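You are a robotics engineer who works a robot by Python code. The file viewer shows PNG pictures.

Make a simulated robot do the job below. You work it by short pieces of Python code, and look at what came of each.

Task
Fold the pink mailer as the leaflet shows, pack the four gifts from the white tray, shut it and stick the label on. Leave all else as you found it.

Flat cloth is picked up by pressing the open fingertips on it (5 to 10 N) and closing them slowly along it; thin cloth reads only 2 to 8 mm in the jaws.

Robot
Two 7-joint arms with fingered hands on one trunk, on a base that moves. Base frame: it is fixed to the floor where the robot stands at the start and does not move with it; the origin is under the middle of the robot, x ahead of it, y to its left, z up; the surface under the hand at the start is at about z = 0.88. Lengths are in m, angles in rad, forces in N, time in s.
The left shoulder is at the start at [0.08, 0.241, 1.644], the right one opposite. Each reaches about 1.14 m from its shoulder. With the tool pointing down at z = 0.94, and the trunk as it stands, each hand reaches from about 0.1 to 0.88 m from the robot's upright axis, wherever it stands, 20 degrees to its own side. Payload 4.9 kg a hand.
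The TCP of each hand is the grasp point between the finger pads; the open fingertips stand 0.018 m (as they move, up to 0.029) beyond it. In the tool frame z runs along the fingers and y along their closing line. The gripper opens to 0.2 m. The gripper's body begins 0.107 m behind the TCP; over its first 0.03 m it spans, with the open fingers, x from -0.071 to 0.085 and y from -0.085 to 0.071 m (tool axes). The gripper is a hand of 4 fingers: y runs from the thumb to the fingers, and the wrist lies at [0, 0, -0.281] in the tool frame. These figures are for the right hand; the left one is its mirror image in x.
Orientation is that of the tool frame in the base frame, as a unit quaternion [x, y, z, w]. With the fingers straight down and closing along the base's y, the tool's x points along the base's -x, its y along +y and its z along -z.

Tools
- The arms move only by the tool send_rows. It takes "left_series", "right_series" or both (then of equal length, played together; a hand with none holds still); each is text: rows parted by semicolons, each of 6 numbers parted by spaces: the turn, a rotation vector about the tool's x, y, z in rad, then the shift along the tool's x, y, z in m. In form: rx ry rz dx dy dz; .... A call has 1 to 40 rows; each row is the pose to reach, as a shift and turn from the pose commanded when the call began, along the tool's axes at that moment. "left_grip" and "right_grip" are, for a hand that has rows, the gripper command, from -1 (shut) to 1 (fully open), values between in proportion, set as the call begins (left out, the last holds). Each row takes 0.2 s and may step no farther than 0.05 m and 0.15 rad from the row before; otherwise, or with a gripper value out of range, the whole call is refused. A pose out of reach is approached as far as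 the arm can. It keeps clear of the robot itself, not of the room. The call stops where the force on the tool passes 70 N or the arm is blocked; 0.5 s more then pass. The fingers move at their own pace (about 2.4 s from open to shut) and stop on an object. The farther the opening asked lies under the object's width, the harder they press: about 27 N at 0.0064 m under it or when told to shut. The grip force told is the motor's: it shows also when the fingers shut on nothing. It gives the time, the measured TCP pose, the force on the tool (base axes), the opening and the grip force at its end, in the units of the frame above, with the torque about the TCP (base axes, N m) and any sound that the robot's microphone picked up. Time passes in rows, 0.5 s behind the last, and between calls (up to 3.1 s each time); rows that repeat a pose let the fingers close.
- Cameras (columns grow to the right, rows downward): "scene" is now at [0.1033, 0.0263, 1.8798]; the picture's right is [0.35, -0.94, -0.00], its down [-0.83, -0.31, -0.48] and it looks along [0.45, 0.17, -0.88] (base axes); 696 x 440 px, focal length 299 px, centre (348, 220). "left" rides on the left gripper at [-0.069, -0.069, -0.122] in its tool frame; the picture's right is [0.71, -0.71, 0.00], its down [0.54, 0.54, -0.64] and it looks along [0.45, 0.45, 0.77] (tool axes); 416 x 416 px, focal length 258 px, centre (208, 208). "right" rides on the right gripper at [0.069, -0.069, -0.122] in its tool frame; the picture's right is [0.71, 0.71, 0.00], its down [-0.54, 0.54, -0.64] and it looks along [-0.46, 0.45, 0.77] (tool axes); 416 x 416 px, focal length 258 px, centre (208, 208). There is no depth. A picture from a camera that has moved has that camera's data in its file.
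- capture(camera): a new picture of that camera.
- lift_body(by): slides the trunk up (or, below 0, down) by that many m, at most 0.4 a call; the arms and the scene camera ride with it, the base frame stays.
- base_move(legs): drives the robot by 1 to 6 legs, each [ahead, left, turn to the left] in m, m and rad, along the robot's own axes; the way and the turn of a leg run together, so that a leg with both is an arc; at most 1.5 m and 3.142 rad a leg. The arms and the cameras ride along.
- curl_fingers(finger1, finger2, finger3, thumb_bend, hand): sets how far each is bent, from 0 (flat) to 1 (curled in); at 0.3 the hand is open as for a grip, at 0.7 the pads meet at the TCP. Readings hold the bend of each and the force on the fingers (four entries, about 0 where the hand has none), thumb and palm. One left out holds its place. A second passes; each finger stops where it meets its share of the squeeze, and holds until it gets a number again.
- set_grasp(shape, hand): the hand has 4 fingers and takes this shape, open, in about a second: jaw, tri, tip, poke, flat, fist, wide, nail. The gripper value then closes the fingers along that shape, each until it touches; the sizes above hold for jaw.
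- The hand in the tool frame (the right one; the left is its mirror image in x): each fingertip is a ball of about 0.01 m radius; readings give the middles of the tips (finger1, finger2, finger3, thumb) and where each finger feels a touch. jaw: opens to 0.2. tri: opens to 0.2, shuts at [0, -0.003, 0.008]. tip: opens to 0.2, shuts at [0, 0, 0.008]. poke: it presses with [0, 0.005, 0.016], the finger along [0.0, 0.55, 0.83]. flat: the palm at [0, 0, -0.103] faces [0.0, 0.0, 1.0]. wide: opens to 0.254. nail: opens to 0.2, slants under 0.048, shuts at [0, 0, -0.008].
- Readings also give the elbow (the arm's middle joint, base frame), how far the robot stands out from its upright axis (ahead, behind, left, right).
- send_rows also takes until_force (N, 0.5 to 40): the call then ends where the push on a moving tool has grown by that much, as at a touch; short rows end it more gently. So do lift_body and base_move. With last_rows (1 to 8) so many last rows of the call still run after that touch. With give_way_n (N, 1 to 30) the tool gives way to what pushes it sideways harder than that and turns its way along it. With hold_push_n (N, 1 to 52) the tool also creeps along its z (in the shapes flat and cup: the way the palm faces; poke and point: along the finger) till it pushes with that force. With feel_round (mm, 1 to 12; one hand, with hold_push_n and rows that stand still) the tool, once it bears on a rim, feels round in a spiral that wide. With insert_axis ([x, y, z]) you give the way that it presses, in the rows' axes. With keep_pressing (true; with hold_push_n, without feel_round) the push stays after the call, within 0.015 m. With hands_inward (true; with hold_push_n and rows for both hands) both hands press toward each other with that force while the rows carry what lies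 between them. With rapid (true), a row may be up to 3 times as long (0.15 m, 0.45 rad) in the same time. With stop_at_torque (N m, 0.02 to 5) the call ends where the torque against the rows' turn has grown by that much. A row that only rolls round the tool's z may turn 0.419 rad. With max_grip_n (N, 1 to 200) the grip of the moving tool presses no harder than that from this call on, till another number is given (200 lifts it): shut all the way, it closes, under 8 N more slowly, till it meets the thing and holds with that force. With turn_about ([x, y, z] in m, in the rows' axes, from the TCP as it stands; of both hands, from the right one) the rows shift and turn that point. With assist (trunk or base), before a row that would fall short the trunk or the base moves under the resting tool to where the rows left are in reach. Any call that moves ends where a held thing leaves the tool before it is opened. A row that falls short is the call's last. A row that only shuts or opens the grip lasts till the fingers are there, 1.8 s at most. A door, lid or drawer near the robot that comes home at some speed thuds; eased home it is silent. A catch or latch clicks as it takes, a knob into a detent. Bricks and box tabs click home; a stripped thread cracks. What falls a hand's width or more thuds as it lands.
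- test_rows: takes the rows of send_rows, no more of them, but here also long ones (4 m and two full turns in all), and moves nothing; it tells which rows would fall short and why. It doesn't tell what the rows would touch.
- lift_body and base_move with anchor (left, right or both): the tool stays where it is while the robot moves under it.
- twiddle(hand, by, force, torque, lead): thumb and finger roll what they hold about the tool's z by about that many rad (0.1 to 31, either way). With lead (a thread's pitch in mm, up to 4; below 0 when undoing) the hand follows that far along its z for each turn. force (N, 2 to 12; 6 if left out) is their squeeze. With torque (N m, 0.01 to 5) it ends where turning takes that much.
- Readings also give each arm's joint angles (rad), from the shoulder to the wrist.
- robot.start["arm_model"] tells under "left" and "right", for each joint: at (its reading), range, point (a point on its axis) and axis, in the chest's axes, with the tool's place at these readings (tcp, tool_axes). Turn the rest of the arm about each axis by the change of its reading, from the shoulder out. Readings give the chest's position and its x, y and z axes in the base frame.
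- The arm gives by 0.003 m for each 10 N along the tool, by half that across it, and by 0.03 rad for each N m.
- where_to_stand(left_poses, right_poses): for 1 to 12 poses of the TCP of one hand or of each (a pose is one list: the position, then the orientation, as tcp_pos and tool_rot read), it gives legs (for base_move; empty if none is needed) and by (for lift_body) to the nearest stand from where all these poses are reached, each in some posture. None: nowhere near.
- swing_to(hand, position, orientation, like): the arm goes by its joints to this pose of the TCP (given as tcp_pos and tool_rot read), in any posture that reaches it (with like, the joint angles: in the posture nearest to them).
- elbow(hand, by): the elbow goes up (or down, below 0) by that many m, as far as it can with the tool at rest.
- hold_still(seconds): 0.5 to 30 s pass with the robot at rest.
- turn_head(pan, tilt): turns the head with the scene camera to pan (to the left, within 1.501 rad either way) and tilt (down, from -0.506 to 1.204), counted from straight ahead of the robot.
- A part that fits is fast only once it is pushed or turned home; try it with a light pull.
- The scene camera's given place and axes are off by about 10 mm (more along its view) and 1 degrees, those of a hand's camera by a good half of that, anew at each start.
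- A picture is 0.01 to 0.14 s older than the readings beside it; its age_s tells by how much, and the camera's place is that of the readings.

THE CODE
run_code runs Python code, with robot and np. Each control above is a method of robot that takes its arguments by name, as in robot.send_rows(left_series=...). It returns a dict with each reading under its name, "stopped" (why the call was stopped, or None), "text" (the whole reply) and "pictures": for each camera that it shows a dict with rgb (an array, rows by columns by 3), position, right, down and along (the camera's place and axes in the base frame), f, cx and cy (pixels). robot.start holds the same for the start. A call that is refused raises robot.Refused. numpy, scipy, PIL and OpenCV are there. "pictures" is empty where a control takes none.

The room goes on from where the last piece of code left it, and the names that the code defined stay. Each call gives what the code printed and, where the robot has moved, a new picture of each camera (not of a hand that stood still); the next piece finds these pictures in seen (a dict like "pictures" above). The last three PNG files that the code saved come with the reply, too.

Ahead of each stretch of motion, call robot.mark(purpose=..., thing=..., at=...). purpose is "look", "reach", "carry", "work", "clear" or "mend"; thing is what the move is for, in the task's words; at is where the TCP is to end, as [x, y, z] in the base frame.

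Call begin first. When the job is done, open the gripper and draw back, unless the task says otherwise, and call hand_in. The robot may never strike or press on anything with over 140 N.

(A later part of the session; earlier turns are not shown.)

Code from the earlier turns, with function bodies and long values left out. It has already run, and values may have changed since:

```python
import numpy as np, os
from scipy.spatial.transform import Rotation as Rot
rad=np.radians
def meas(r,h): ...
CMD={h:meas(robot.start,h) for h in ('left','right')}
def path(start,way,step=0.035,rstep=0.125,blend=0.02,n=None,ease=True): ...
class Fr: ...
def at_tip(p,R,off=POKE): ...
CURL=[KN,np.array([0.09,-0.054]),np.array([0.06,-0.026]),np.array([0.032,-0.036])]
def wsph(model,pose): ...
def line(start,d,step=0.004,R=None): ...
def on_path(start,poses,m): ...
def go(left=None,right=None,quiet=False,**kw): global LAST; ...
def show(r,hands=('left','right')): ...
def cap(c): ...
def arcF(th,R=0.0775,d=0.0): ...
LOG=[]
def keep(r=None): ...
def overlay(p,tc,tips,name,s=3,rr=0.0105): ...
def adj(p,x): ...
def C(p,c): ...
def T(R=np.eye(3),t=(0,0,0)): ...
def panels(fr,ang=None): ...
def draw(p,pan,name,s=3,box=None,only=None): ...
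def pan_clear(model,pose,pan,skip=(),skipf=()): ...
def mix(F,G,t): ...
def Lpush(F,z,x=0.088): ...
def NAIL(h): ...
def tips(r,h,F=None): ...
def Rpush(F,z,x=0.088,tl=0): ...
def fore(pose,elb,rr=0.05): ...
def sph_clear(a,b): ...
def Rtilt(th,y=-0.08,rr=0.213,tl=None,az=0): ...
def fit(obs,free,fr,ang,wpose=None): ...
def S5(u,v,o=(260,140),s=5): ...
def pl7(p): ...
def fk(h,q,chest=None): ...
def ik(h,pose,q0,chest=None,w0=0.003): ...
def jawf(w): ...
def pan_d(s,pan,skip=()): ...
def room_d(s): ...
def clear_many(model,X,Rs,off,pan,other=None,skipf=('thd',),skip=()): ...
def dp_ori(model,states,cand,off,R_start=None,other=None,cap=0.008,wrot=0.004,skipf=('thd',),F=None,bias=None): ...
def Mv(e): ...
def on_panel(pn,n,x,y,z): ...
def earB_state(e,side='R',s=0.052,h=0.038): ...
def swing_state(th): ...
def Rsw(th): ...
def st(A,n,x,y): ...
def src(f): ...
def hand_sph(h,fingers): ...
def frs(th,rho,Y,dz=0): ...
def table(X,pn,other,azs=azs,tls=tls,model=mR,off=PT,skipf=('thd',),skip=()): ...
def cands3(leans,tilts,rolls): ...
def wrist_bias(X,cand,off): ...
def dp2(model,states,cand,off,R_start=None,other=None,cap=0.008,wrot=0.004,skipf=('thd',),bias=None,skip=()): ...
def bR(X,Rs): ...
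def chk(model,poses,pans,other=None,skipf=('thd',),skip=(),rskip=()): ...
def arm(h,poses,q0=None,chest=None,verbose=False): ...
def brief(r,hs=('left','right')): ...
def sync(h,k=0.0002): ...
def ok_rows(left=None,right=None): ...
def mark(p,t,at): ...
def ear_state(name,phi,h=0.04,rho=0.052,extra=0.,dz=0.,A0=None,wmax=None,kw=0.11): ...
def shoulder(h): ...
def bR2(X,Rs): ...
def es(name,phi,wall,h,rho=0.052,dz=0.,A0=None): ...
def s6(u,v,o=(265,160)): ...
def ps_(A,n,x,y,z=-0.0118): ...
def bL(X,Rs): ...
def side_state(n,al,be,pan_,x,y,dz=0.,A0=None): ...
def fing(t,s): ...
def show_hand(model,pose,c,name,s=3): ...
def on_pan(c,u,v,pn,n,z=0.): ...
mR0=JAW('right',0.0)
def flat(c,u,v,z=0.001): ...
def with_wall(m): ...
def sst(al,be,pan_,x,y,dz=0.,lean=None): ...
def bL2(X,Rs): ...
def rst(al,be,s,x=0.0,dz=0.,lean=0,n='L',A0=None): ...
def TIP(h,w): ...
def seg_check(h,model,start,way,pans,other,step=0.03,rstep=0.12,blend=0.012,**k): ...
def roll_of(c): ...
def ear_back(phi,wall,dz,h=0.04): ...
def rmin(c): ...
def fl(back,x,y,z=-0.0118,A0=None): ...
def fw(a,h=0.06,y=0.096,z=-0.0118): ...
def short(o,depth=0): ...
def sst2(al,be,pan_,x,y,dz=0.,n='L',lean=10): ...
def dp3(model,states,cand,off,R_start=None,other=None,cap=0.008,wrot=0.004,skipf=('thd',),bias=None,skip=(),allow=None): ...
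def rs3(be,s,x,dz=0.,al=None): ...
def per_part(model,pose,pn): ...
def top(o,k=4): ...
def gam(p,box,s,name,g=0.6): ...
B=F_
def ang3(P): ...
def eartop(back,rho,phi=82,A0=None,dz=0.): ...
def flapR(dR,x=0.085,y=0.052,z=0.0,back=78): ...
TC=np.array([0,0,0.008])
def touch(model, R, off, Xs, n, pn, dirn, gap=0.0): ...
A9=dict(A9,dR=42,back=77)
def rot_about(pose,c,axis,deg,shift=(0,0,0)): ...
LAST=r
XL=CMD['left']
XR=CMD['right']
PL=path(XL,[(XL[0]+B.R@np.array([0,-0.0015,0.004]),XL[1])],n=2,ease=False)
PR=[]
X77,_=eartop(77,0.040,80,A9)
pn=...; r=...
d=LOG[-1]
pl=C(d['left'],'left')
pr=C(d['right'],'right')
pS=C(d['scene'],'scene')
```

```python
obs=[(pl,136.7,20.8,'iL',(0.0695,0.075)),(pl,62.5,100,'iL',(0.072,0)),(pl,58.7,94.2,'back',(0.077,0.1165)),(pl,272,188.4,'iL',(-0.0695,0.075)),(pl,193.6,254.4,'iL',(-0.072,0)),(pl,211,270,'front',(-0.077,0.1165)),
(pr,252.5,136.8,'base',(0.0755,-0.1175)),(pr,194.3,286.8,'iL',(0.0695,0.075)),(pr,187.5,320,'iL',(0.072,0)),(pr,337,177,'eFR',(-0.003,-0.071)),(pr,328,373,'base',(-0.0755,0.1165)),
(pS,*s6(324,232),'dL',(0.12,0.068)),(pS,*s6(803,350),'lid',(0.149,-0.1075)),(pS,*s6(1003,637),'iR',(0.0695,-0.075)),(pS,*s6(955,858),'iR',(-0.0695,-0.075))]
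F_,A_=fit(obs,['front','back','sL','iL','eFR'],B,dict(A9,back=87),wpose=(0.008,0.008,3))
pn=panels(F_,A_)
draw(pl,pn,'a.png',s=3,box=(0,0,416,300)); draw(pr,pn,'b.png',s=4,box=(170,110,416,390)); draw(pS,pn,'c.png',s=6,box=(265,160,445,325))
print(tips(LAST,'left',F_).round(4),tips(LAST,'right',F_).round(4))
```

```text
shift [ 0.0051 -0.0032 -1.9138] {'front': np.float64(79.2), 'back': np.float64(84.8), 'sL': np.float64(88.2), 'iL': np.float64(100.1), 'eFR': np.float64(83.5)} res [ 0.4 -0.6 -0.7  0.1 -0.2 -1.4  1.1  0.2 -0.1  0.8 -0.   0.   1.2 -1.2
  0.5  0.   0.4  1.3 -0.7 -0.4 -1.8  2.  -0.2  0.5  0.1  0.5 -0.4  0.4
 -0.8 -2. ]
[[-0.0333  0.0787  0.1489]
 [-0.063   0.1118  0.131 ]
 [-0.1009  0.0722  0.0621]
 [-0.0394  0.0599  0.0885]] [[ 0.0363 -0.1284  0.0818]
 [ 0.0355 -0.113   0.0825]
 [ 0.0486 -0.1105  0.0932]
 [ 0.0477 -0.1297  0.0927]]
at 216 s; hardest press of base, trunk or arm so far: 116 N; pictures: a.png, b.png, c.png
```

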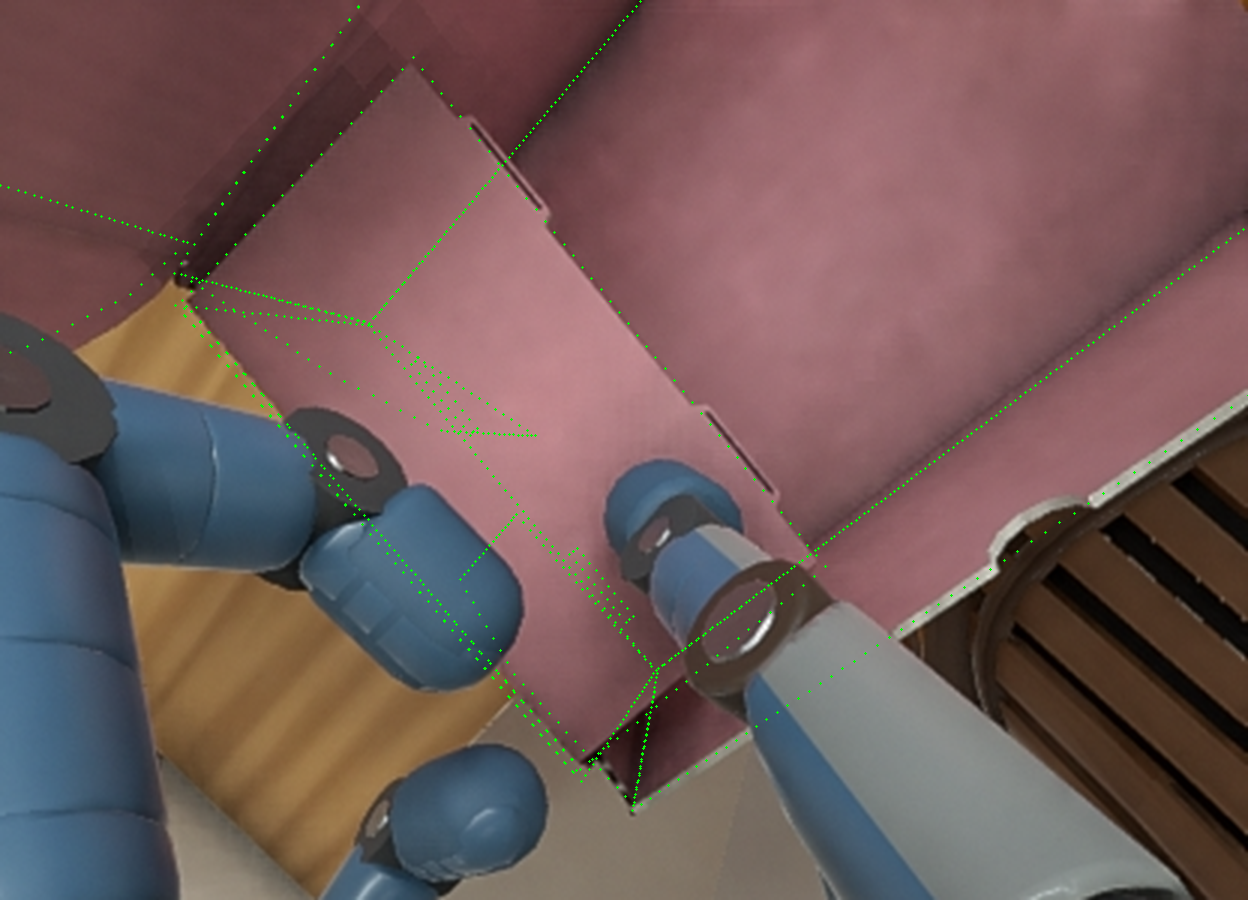

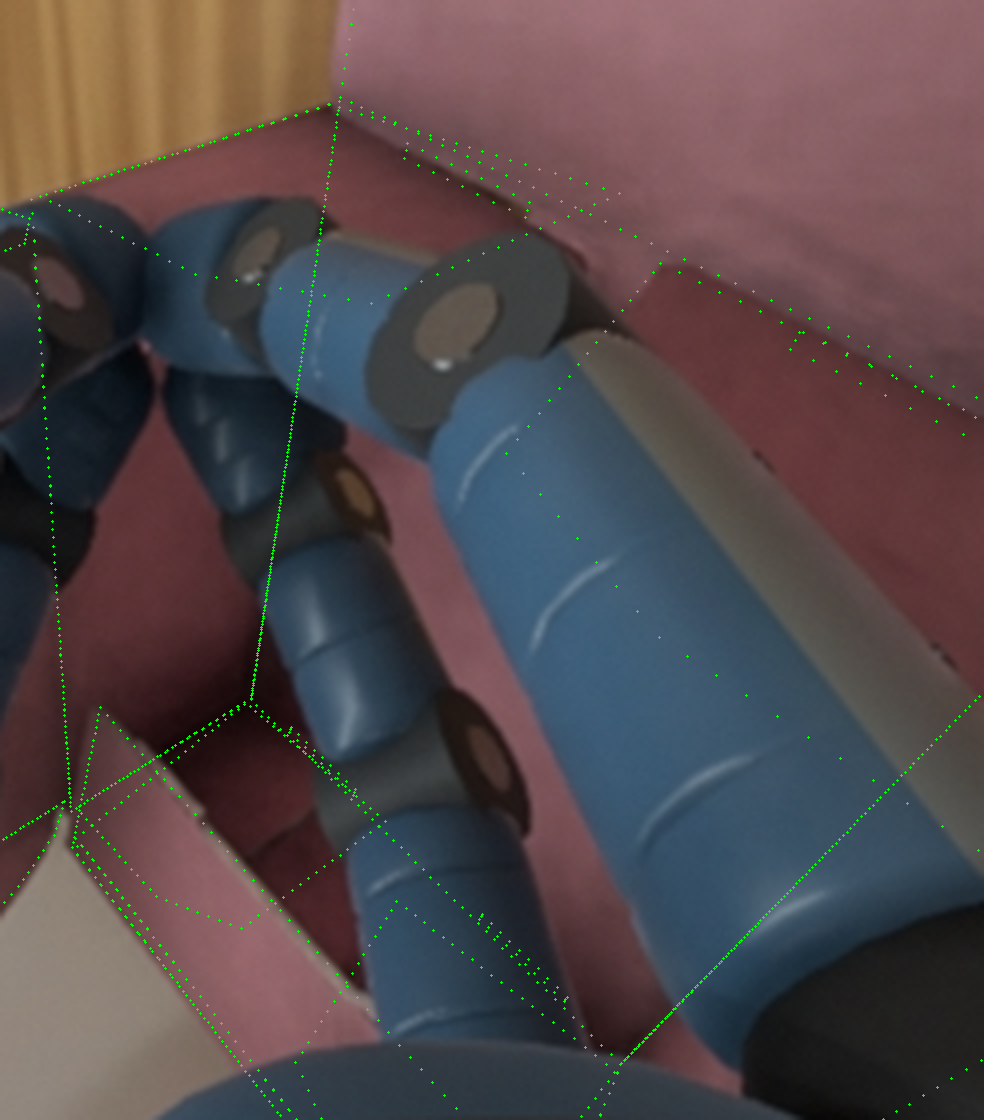

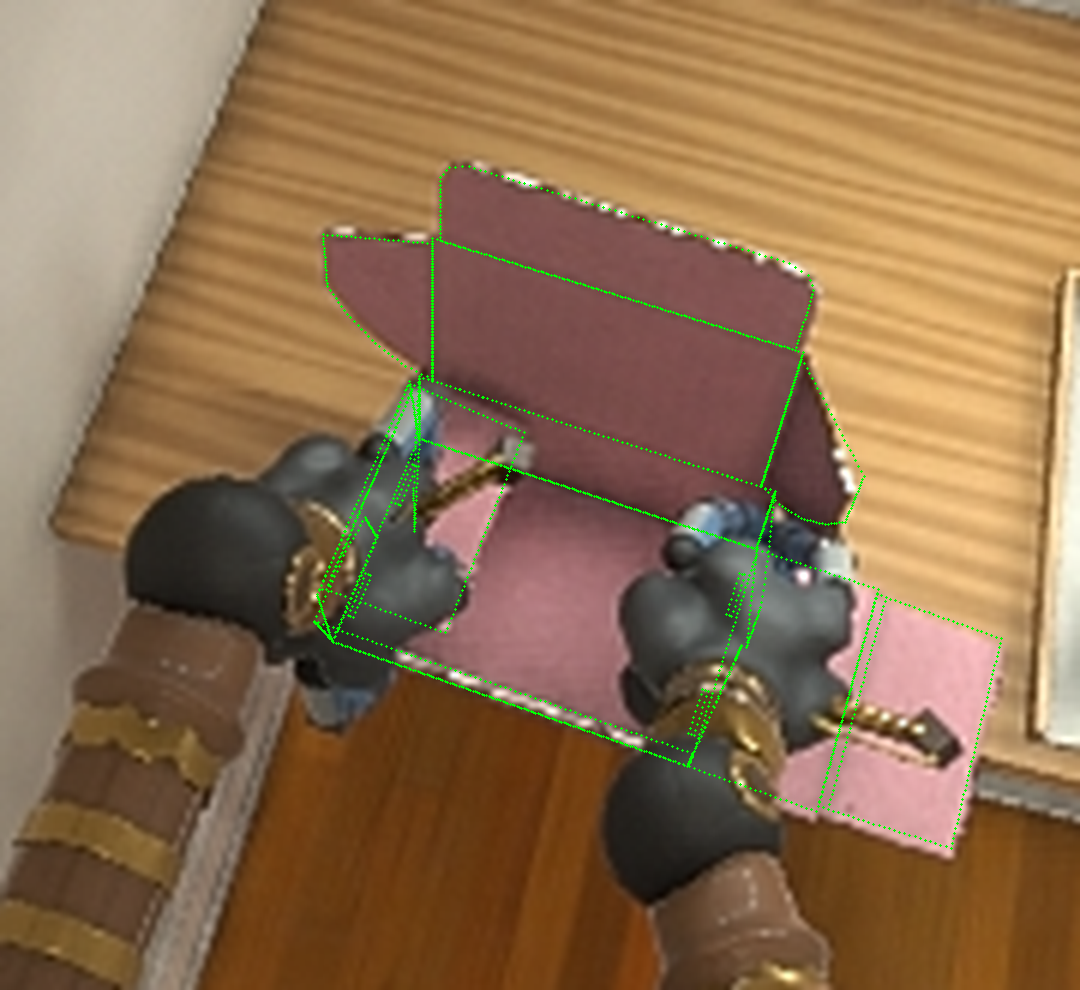

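```python
B=F_; A9=dict(A_)
pn=panels(B,A9); M=pn['iL'][1]
tL=np.array(LAST['left_fingertips'][3]); mL_=meas(LAST,'left'); cT=mL_[0]+mL_[1]@tL
print('thumb on panel',((cT-M[:3,3])@M[:3,:3]).round(4))
def rs4(be,s,x,al=89.5,dz=0.,**k):
    A=dict(A9,sL=al,iL=be,**k); pn=panels(B,A); return on_panel(pn,'iL',x,s,-0.0118+dz),pn
XL=CMD['left']; XR=CMD['right']
print('cmd-meas',B.R.T@(XL[0]-mL_[0]),B.R.T@(XR[0]-meas(LAST,'right')[0]))
def tiltY(R,deg): return Rot.from_rotvec(B.R[:,1]*rad(deg)).as_matrix()@R
way=[]
for be,s,x,t in ((108,0.052,-0.039,3),(119,0.049,-0.038,7),(131,0.046,-0.037,11)):
    X,pn=rs4(be,s,x,back=88,eBL=100); way.append(at_tip(X,tiltY(XL[1],t),tL)); print(B.b(X).round(4))
PL=[XL]*2+path(XL,way,step=0.005,blend=0.003,ease=False)
PR=path(XR,[(XR[0]+B.R@np.array([-0.004,0,-0.0035]),XR[1])],n=3,ease=False)
PTH2=[np.array([0.055,-0.131]),np.array([0.052,-0.050]),np.array([0.031,-0.008]),np.array([0.0133,0.0145])]
mLg=hand_sph('left',[CURL,CURL,jawf(0.112),PTH2])
print(len(PL),arm('left',PL),top(per_part(mLg,way[-1],pn),5),chk(mLg,PL,pn,wsph(mR0,PR[-1]))['other'])
if ok_rows(left=PL,right=PR):
    mark('work','left inner wall of the pink mailer',PL[-1][0])
    r=go(left=PL,right=PR,quiet=True); brief(r)
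    print(r['left_bend'],r['left_fingertips']); print(tips(r,'left',B).round(4)); print(tips(r,'right',B).round(4))
    d=keep()
    draw(C(d['scene'],'scene'),pn,'a.png',s=6,box=(265,160,445,325))
    draw(C(d['left'],'left'),pn,'b.png',s=2)
    draw(C(d['right'],'right'),pn,'c.png',s=2)
```

```text
thumb on panel [-0.0394  0.0544 -0.0125]
cmd-meas [ 0.00233791 -0.00221915  0.00159182] [-0.00190572  0.00045698 -0.00253233]
[-0.039   0.0602  0.0792]
[-0.038   0.0644  0.0701]
[-0.037   0.0701  0.0616]
9 {'margin': (0.61, 4, 0), 'err': np.float64(0.0), 'wall': np.float64(0.113), 'furn': np.float64(0.247), 'q': array([ 0.2 , -0.34, -0.12,  1.85,  0.08, -1.25,  1.5 ])} [(('front', 'f3'), 0.0058), (('rL', 'f2'), 0.012), (('sL', 'f2'), 0.012), (('iL', 'f2'), 0.0122), (('eFL', 'f2'), 0.0141)] 0.069
!! short left [-0.0006 -0.0041  0.022 ]
t 218.5 stopped None
  left [0.4515, 0.2185, 0.9774] F [-5.8, -8.3, 55.6] ff [0.0, 0.0, 3.4, 0.0, 58.0, 0.0] w 0.0497 q [0.206, -0.365, -0.103, 1.911, 0.131, -1.271, 1.463] elb [-0.0367, 0.2114, 1.2919]
  right [0.5211, 0.0172, 0.9689] F [3.0, -0.3, 3.5] ff [6.3, 3.5, 0.1, 0.0, 0.0, 0.0] w 0.0014 q [0.002, -0.281, -0.586, 1.56, -0.887, -0.67, -1.363] elb [-0.0103, -0.2163, 1.2856]
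[0.75, 0.75, 0.48, 0.75] [[-0.0336, -0.0005, -0.0381], [-0.0003, 0.034, -0.0387], [0.0648, -0.0021, 0.0087], [-0.0003, -0.0151, 0.0149]]
[[-0.021   0.0863  0.142 ]
 [-0.053   0.1193  0.1282]
 [-0.1014  0.0749  0.0693]
 [-0.0374  0.0637  0.0841]]
[[ 0.0269 -0.1273  0.0762]
 [ 0.0255 -0.1092  0.0701]
 [ 0.0394 -0.1121  0.0877]
 [ 0.0393 -0.1294  0.0884]]
at 220 s; hardest press of base, trunk or arm so far: 116 N; pictures: scene, right, left, a.png, b.png, c.png
```

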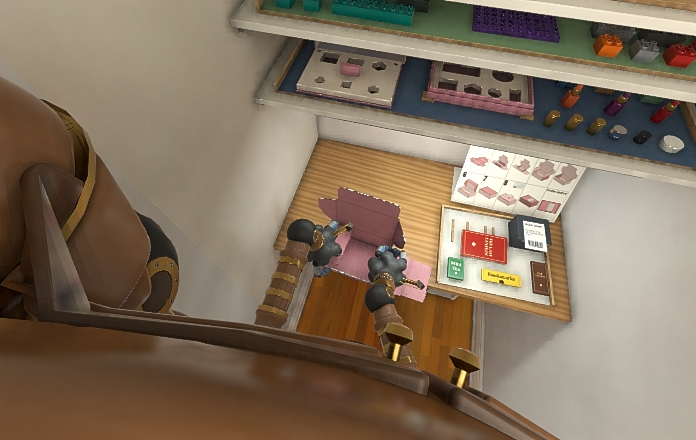

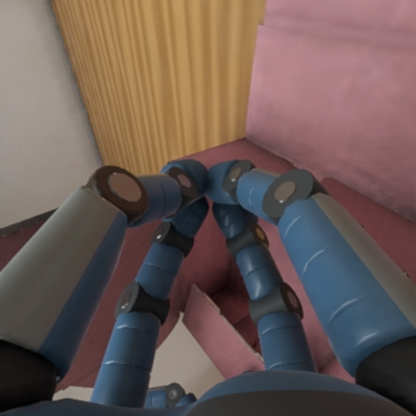

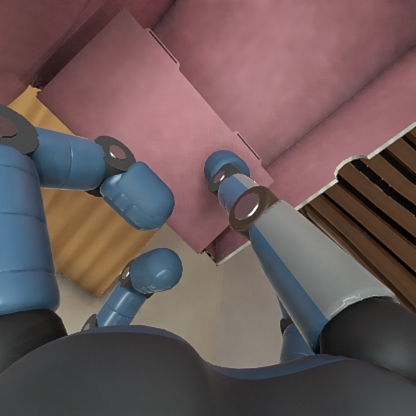

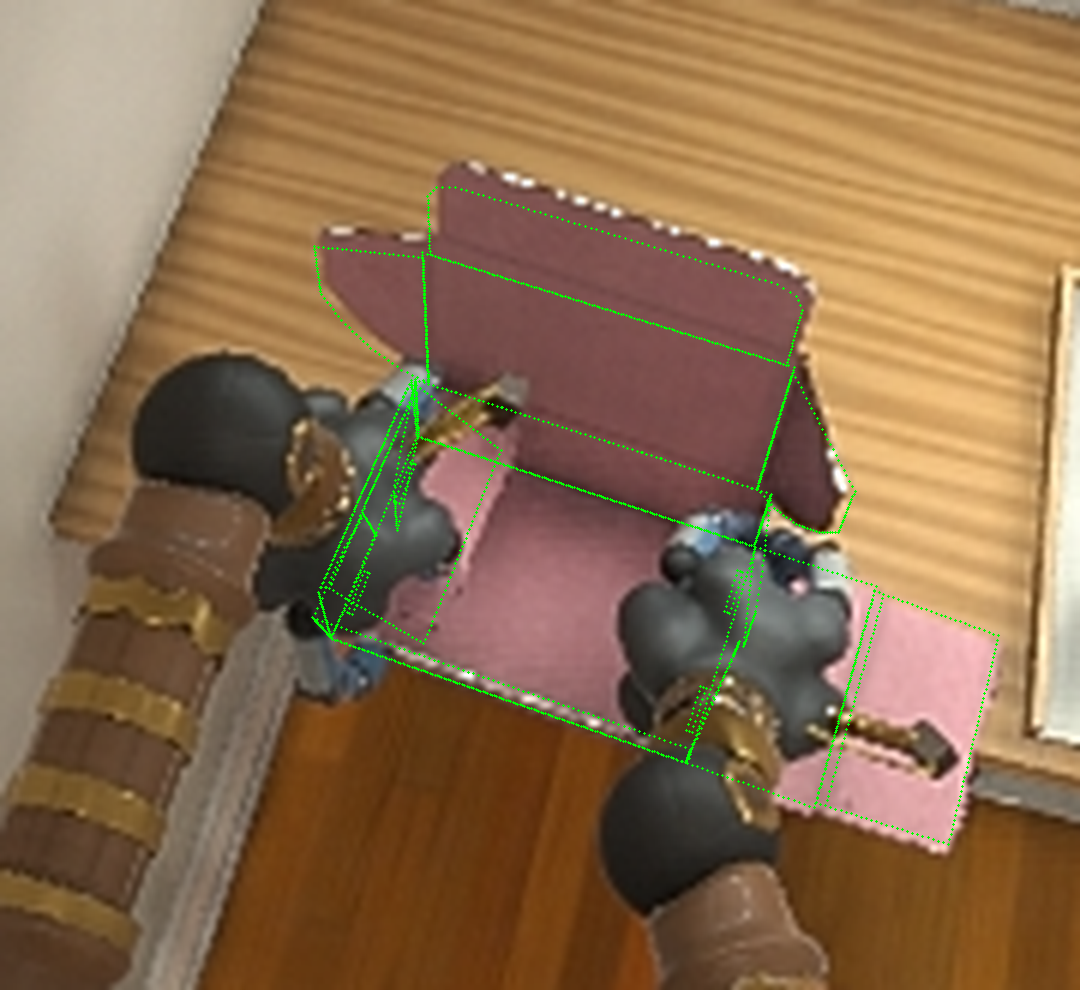

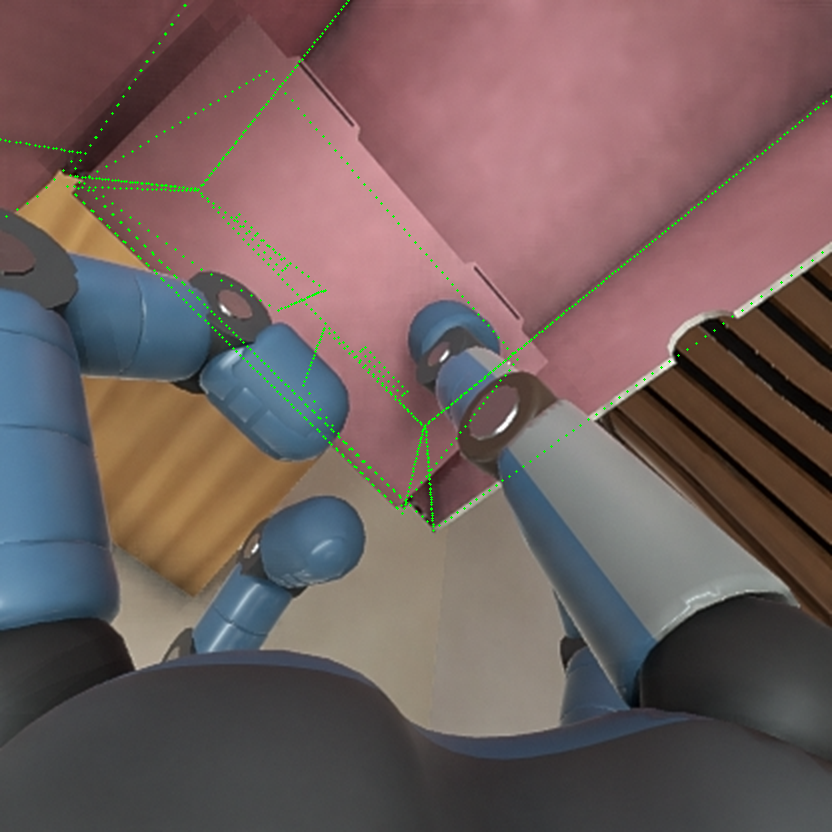

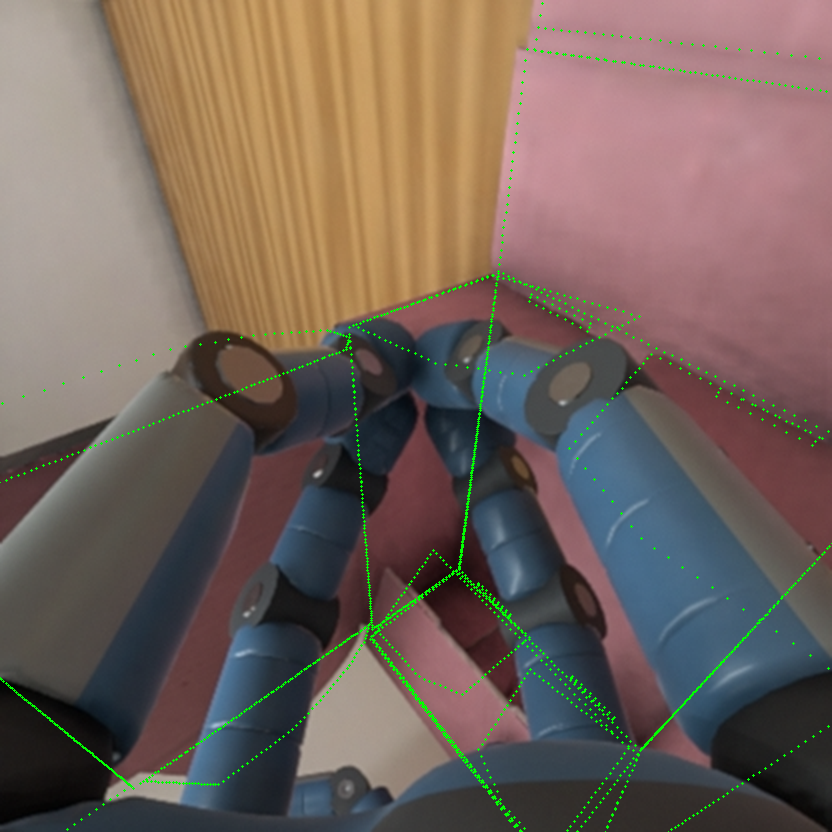

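```python
CMD['left']=PL[-1]; e=meas(LAST,'left')[0]-CMD['left'][0]; print(e)
P_=path(CMD['left'],[(CMD['left'][0]+0.6*e,CMD['left'][1])],n=2,ease=False)
mark('mend','front wall of the pink mailer',meas(LAST,'left')[0])
r=go(left=P_,quiet=True); CMD['left']=P_[-1]; brief(r)
r=robot.curl_fingers(finger3=0.57,hand='left'); LAST=r; brief(r)
print(r['left_bend'],r['left_fingertips']); print(tips(r,'left',B).round(4)); print(tips(r,'right',B).round(4))
d=keep(); pn=panels(B,dict(A9,iL=107))
draw(C(d['scene'],'scene'),pn,'a.png',s=6,box=(265,160,445,325))
draw(C(d['left'],'left'),pn,'b.png',s=2)
draw(C(d['right'],'right'),pn,'c.png',s=2)
```

```text
[-0.00062788 -0.00410137  0.02197424]
t 222.0 stopped None
  left [0.4514, 0.2194, 0.9768] F [0.5, -5.8, 23.8] ff [0.0, 0.0, 2.7, 0.1, 25.7, 0.0] w 0.0503 q [0.206, -0.367, -0.115, 1.92, 0.103, -1.283, 1.484] elb [-0.0367, 0.2114, 1.2919]
  right [0.5212, 0.0178, 0.9682] F [-0.2, -1.1, 3.7] ff [6.8, 4.0, 0.0, 0.1, 0.1, 0.0] w 0.0014 q [0.002, -0.284, -0.585, 1.569, -0.881, -0.674, -1.37] elb [-0.0112, -0.2176, 1.2843]
t 223.2 stopped None
  left [0.4512, 0.2193, 0.9769] F [0.9, -4.5, 26.2] ff [0.0, 0.1, 4.9, 0.0, 24.8, 0.0] w 0.0504 q [0.204, -0.365, -0.119, 1.918, 0.094, -1.285, 1.492] elb [-0.0383, 0.2148, 1.2897]
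  right [0.5211, 0.0176, 0.9682] F [1.3, 0.6, 4.3] ff [6.6, 4.1, 0.0, 0.1, 0.0, 0.0] w 0.0014 q [0.002, -0.284, -0.586, 1.567, -0.881, -0.674, -1.368] elb [-0.0109, -0.2198, 1.2866]
[0.75, 0.75, 0.48, 0.76] [[-0.0336, -0.0005, -0.0381], [-0.0003, 0.034, -0.0387], [0.0636, -0.0009, 0.0098], [-0.0001, -0.0165, 0.0146]]
[[-0.0206  0.0863  0.1413]
 [-0.0531  0.1193  0.1288]
 [-0.1007  0.0768  0.0689]
 [-0.038   0.0635  0.0836]]
[[ 0.027  -0.1265  0.0751]
 [ 0.0254 -0.1087  0.0695]
 [ 0.0394 -0.1117  0.087 ]
 [ 0.0393 -0.1291  0.0876]]
at 225 s; hardest press of base, trunk or arm so far: 116 N; pictures: scene, a.png, b.png, c.png
```

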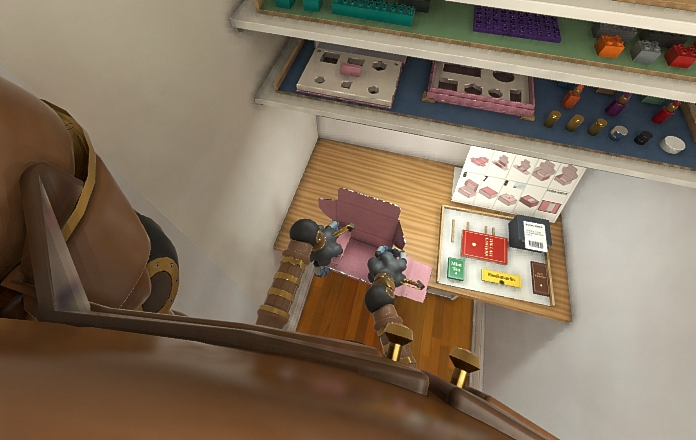

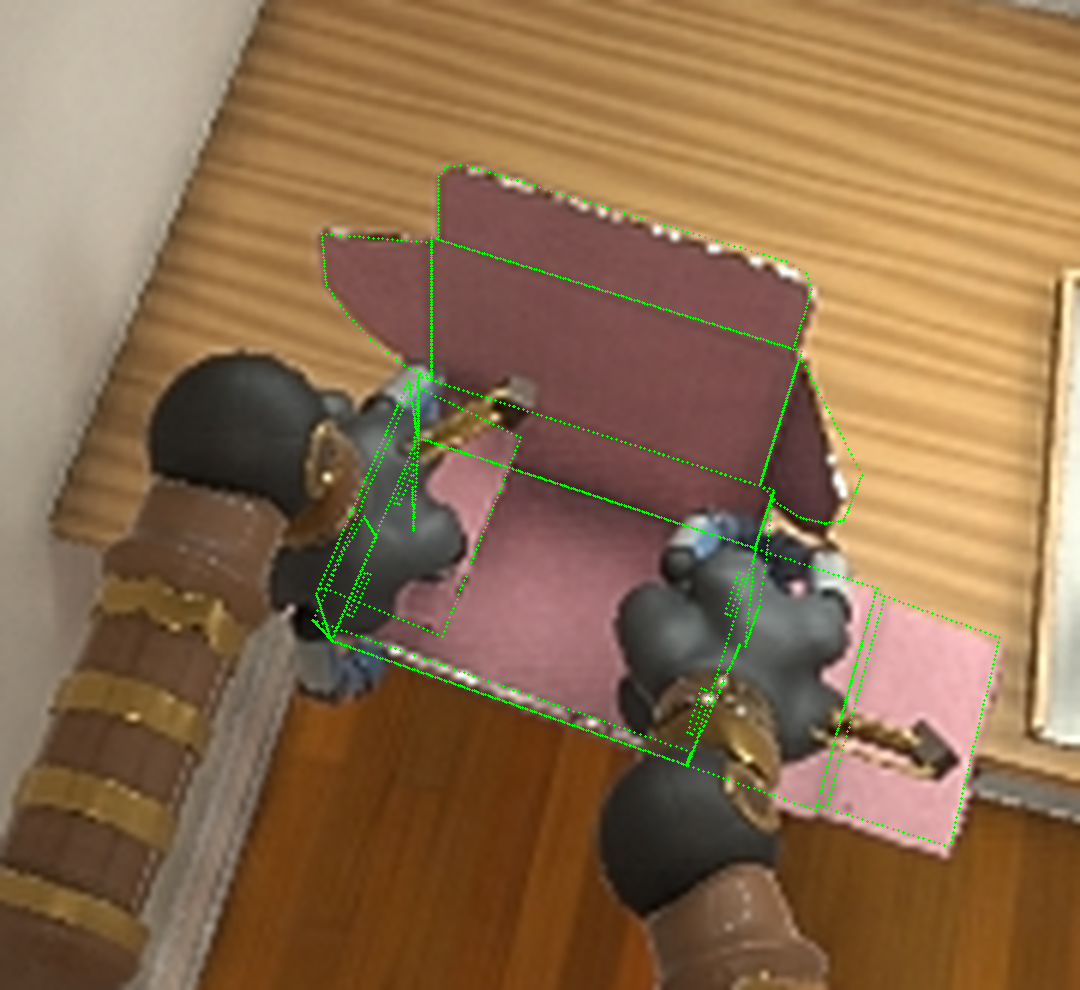

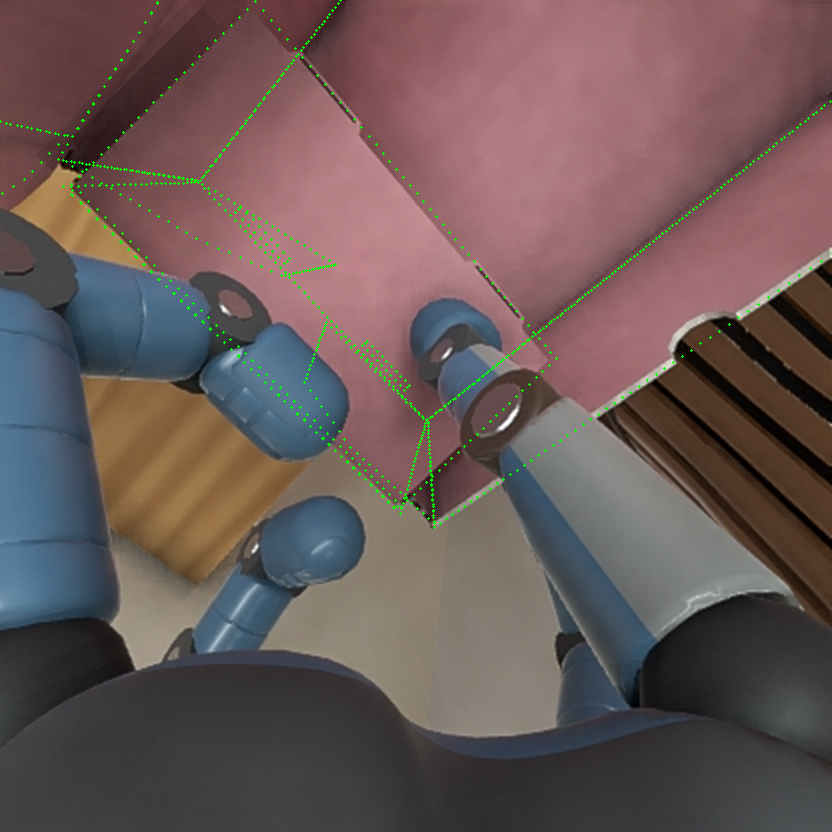

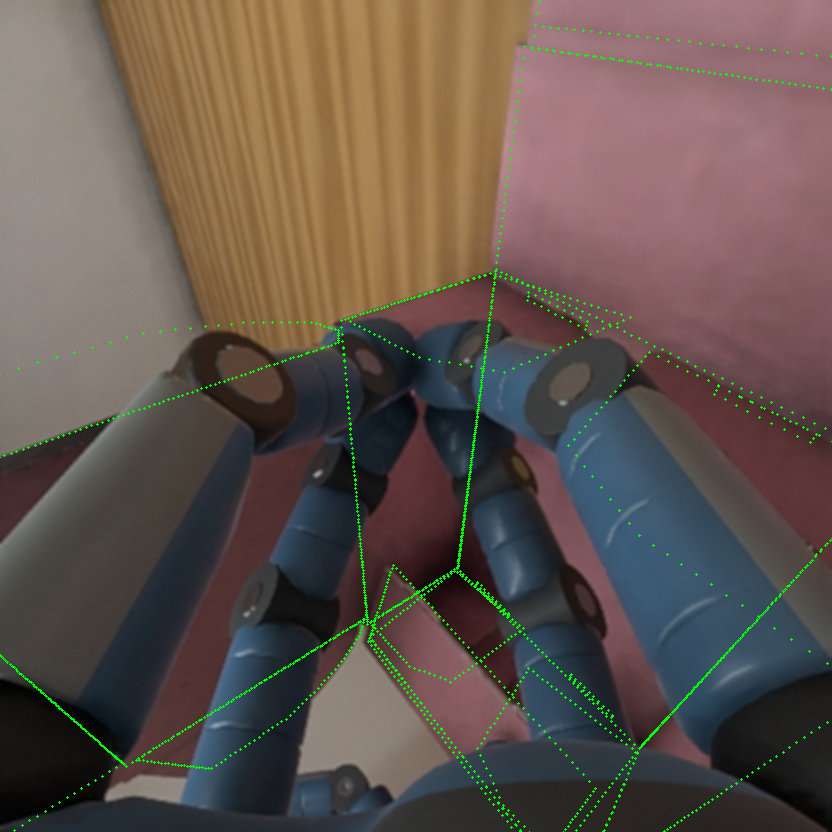

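```python
d=LOG[-1]; pl=C(d['left'],'left'); pr=C(d['right'],'right'); pS=C(d['scene'],'scene')
def avg(cam,n=6):
    ps_=[cap(cam) for _ in range(n)]; p=dict(ps_[0]); p['rgb']=np.mean([q['rgb'].astype(float) for q in ps_],0).round().astype(np.uint8); return C(p,cam)
pl=avg('left'); pr=avg('right')
gam(pl,(10,60,70,115),16,'a.png',0.5); gam(pl,(180,215,255,275),14,'b.png',0.5); gam(pr,(170,270,290,375),9,'c.png',0.45)
```

```text
at 233 s; hardest press of base, trunk or arm so far: 116 N; pictures: a.png, b.png, c.png
```

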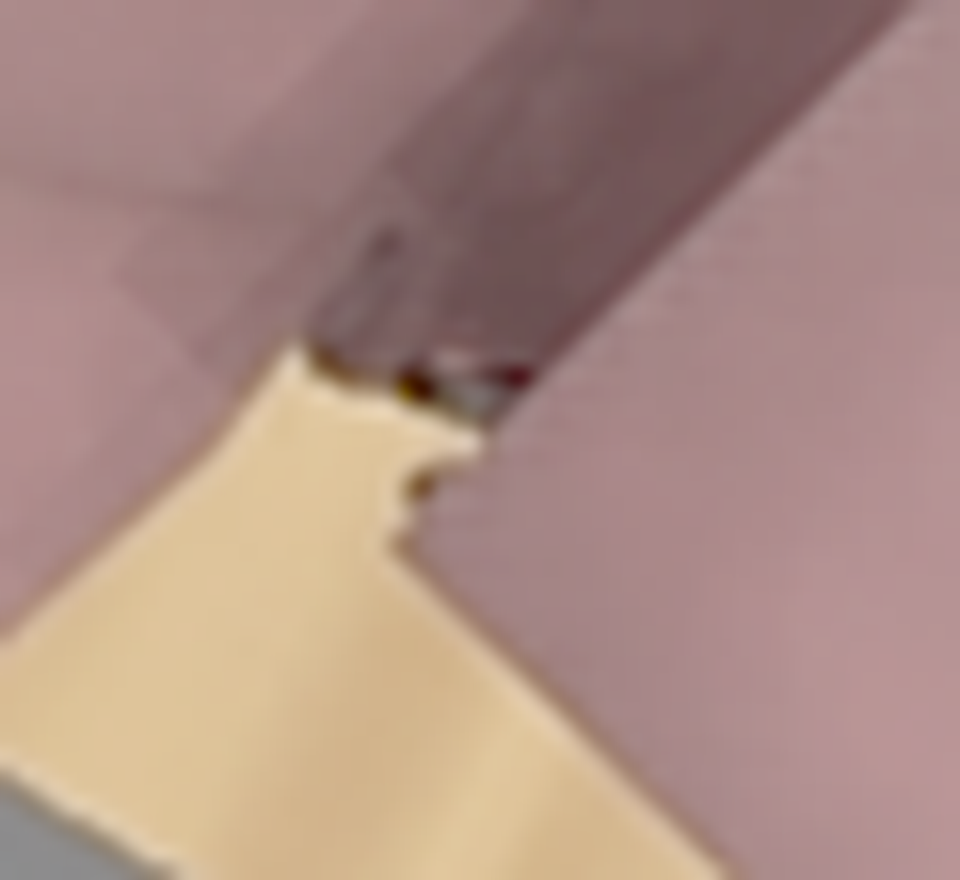

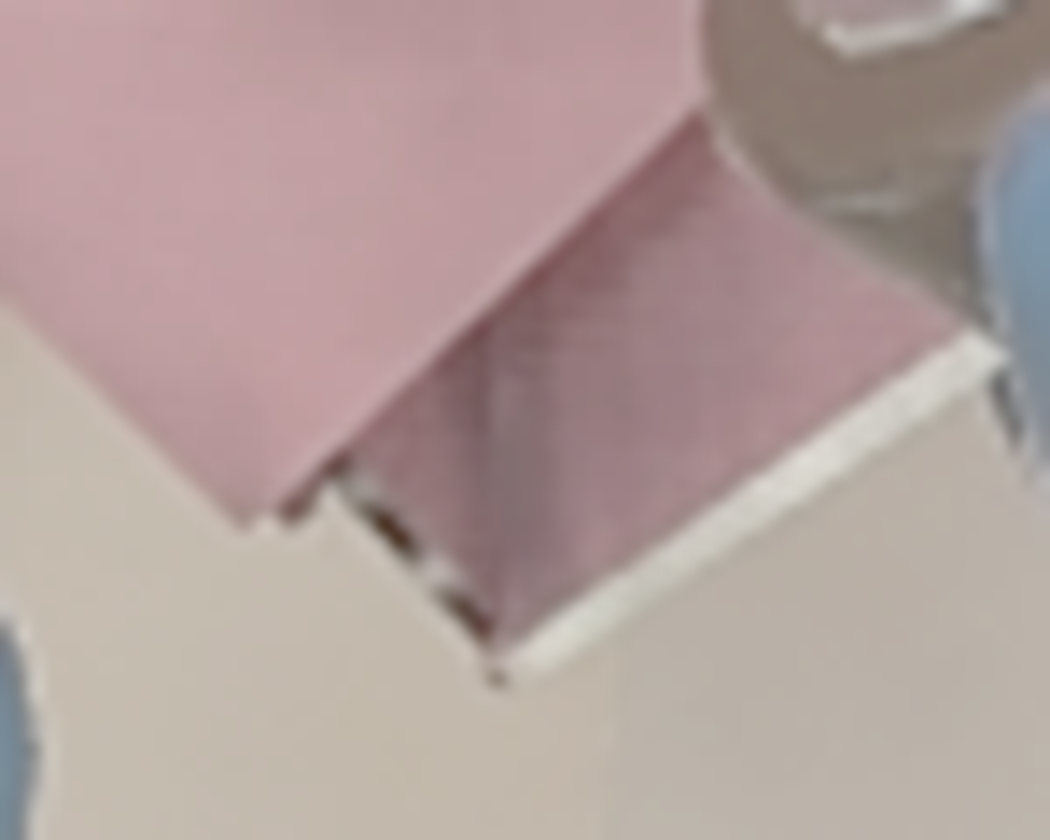

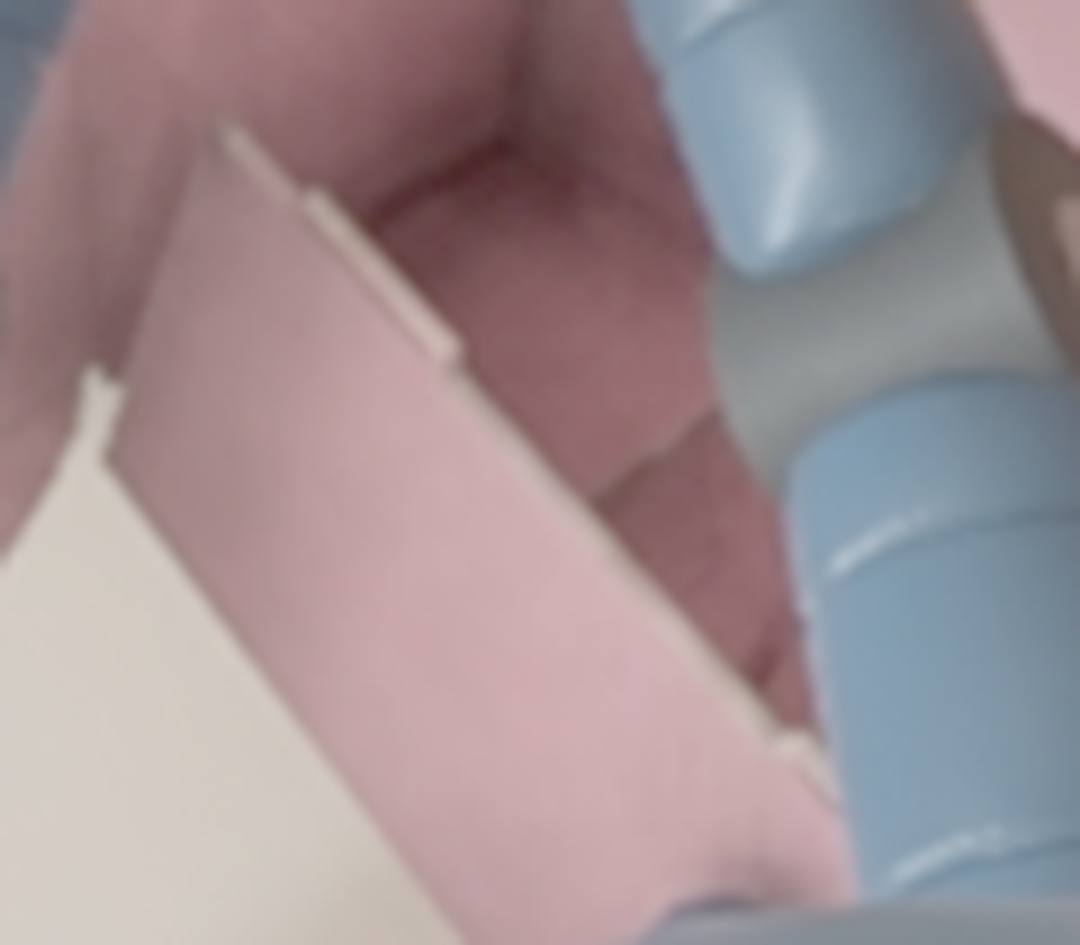

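```python
A9=dict(A9,iL=107,dR=62,back=85,front=79,eBR=82)
pn=panels(B,A9); pnF=panels(B,dict(A9,front=90,back=88,iL=140))
mLg=hand_sph('left',[CURL,CURL,jawf(0.108),PTH2])
Lm=meas(LAST,'left')
Lfut=[Lm,(Lm[0]+B.R@np.array([0.013,0,0]),Lm[1]),(Lm[0]+B.R@np.array([0.013,0.012,-0.025]),Lm[1])]
oL=np.concatenate([wsph(mLg,p_) for p_ in Lfut])
cand=[(az,t,l) for l in range(0,91,10) for t in range(8,31,3) for az in (120,128,135,142,150)]
Rs=np.array([B.o(*c) for c in cand]); out=[]
mRb=(mR0[0][[not n.endswith('d') for n in mR0[1]]],[n for n in mR0[1] if not n.endswith('d')])
for x in (-0.01,0,0.01):
  for y in (-0.05,-0.04,-0.03,-0.02):
    X=B.w(x,y,0.014)
    c=np.minimum(clear_many(mRb,X+[0,0,0.0],Rs,TC,pn,oL,skipf=(),skip=('base',)),clear_many(mRb,X,Rs,TC,pnF,oL,skipf=(),skip=('base',)))
    i=c.argmax(); out.append((round(c[i],4),x,y,cand[i]))
for o in sorted(out,reverse=True): print(o)
```

```text
(np.float64(0.0138), 0, -0.05, (142, 11, 40))
(np.float64(0.0135), -0.01, -0.05, (142, 8, 60))
(np.float64(0.013), -0.01, -0.04, (142, 11, 70))
(np.float64(0.0124), 0.01, -0.05, (142, 14, 30))
(np.float64(0.012), 0, -0.04, (150, 14, 50))
(np.float64(0.012), -0.01, -0.03, (142, 14, 80))
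(np.float64(0.0112), 0.01, -0.04, (135, 11, 50))
(np.float64(0.0112), 0, -0.03, (135, 14, 70))
(np.float64(0.0108), 0.01, -0.03, (135, 11, 70))
(np.float64(0.0108), -0.01, -0.02, (135, 17, 90))
(np.float64(0.0103), 0.01, -0.02, (135, 17, 70))
(np.float64(0.01), 0, -0.02, (135, 14, 90))
at 233 s; hardest press of base, trunk or arm so far: 116 N; pictures: none, as the robot has not moved
```

```python
sync('right'); XR=CMD['right']; XL=CMD['left']
Rb=B.o(138,14,60)
way=[at_tip(B.w(0.02,-0.119,0.094),B.o(135,50,0),TC),at_tip(B.w(0.0,-0.085,0.11),B.o(136,36,15),TC),at_tip(B.w(0.0,-0.045,0.075),B.o(138,16,55),TC),at_tip(B.w(0,-0.035,0.022),Rb,TC)]
for i,c in enumerate(seg_check('right',mR0,XR,way,[pn]*4,wsph(mLg,Lm),skipf=(),skip=('base',))): print(i,c)
end=at_tip(B.w(0,-0.035,0.0135-0.0125),Rb,TC)
PR=path(XR,way,step=0.03,blend=0.015)+path(way[-1],[end],n=3,ease=False)
PL=[XL]*len(PR)+path(XL,[(XL[0]+B.R@np.array([0,0.0,0.008]),XL[1])],n=2,ease=False)
PL+=path(PL[-1],[(PL[-1][0]+B.R@np.array([0.013,0,0]),XL[1])],n=4,ease=False)
print(len(PL),arm('right',PR),arm('left',PL))
```

```text
0 {'pan': (-0.0033, 'eBR', 'f1d', 0), 'room': {}, 'other': 0.076}
1 {'pan': (0.0039, 'dR', 'thm', 0), 'room': {}, 'other': 0.062}
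2 {'pan': (0.0119, 'dR', 'kn', 11), 'room': {}, 'other': 0.025}
3 {'pan': (0.0124, 'dR', 'kn', 1), 'room': {'table': (0.01, 'f1d', 8)}, 'other': 0.024}
19 {'margin': (0.73, 6, 7), 'err': np.float64(0.0), 'wall': np.float64(0.353), 'furn': np.float64(0.209), 'q': array([-0.1 ,  0.11, -0.62,  1.28,  0.16, -1.14, -1.74])} {'margin': (0.66, 4, 14), 'err': np.float64(0.0), 'wall': np.float64(0.117), 'furn': np.float64(0.225), 'q': array([ 0.2 , -0.32, -0.13,  1.88,  0.08, -1.31,  1.51])}
at 233 s; hardest press of base, trunk or arm so far: 116 N; pictures: none, as the robot has not moved
```

```python
if ok_rows(left=PL,right=PR):
    mark('mend','front wall of the pink mailer',PR[-1][0])
    r=go(left=PL,right=PR,quiet=True); brief(r)
    if not r['stopped']: CMD['left']=PL[-1]; CMD['right']=PR[-1]
    print(r['left_bend'],r['left_fingertips']); print(tips(r,'left',B).round(4)); print(tips(r,'right',B).round(4))
    d=keep(); pn=panels(B,dict(A9,front=88))
    draw(C(d['scene'],'scene'),pn,'a.png',s=6,box=(265,160,445,325))
    draw(C(d['left'],'left'),pn,'b.png',s=2)
    draw(C(d['right'],'right'),pn,'c.png',s=2)
```

```text
t 236.9 stopped stopped in row 4 (right hand): the held thing left the tool; the commanded pose is now the measured one
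  left [0.4502, 0.2196, 0.974] F [-0.9, -1.6, 5.3] ff [0.0, 0.0, 2.4, 0.0, 5.5, 0.1] w 0.0506 q [0.206, -0.365, -0.119, 1.92, 0.096, -1.29, 1.492] elb [-0.0374, 0.2104, 1.2914]
  right [0.5024, 0.033, 0.9875] F [-0.2, 0.6, -0.3] ff [0.0, 0.1, 0.0, 0.0, 0.0, 0.0] w 0.0014 q [-0.024, -0.3, -0.585, 1.679, -0.686, -0.798, -1.51] elb [-0.0188, -0.2206, 1.2872]
[0.75, 0.75, 0.49, 0.77] [[-0.0336, -0.0005, -0.0381], [-0.0003, 0.034, -0.0387], [0.0601, 0.0005, 0.0101], [-0.0001, -0.0165, 0.0146]]
[[-0.0213  0.0869  0.1382]
 [-0.054   0.1197  0.1258]
 [-0.0984  0.0785  0.0668]
 [-0.039   0.0637  0.0807]]
[[ 0.0086 -0.1108  0.0945]
 [ 0.0047 -0.0955  0.0887]
 [ 0.0208 -0.0962  0.1054]
 [ 0.0207 -0.1136  0.1052]]
at 237 s; hardest press of base, trunk or arm so far: 116 N; pictures: scene, right, a.png, b.png, c.png
```

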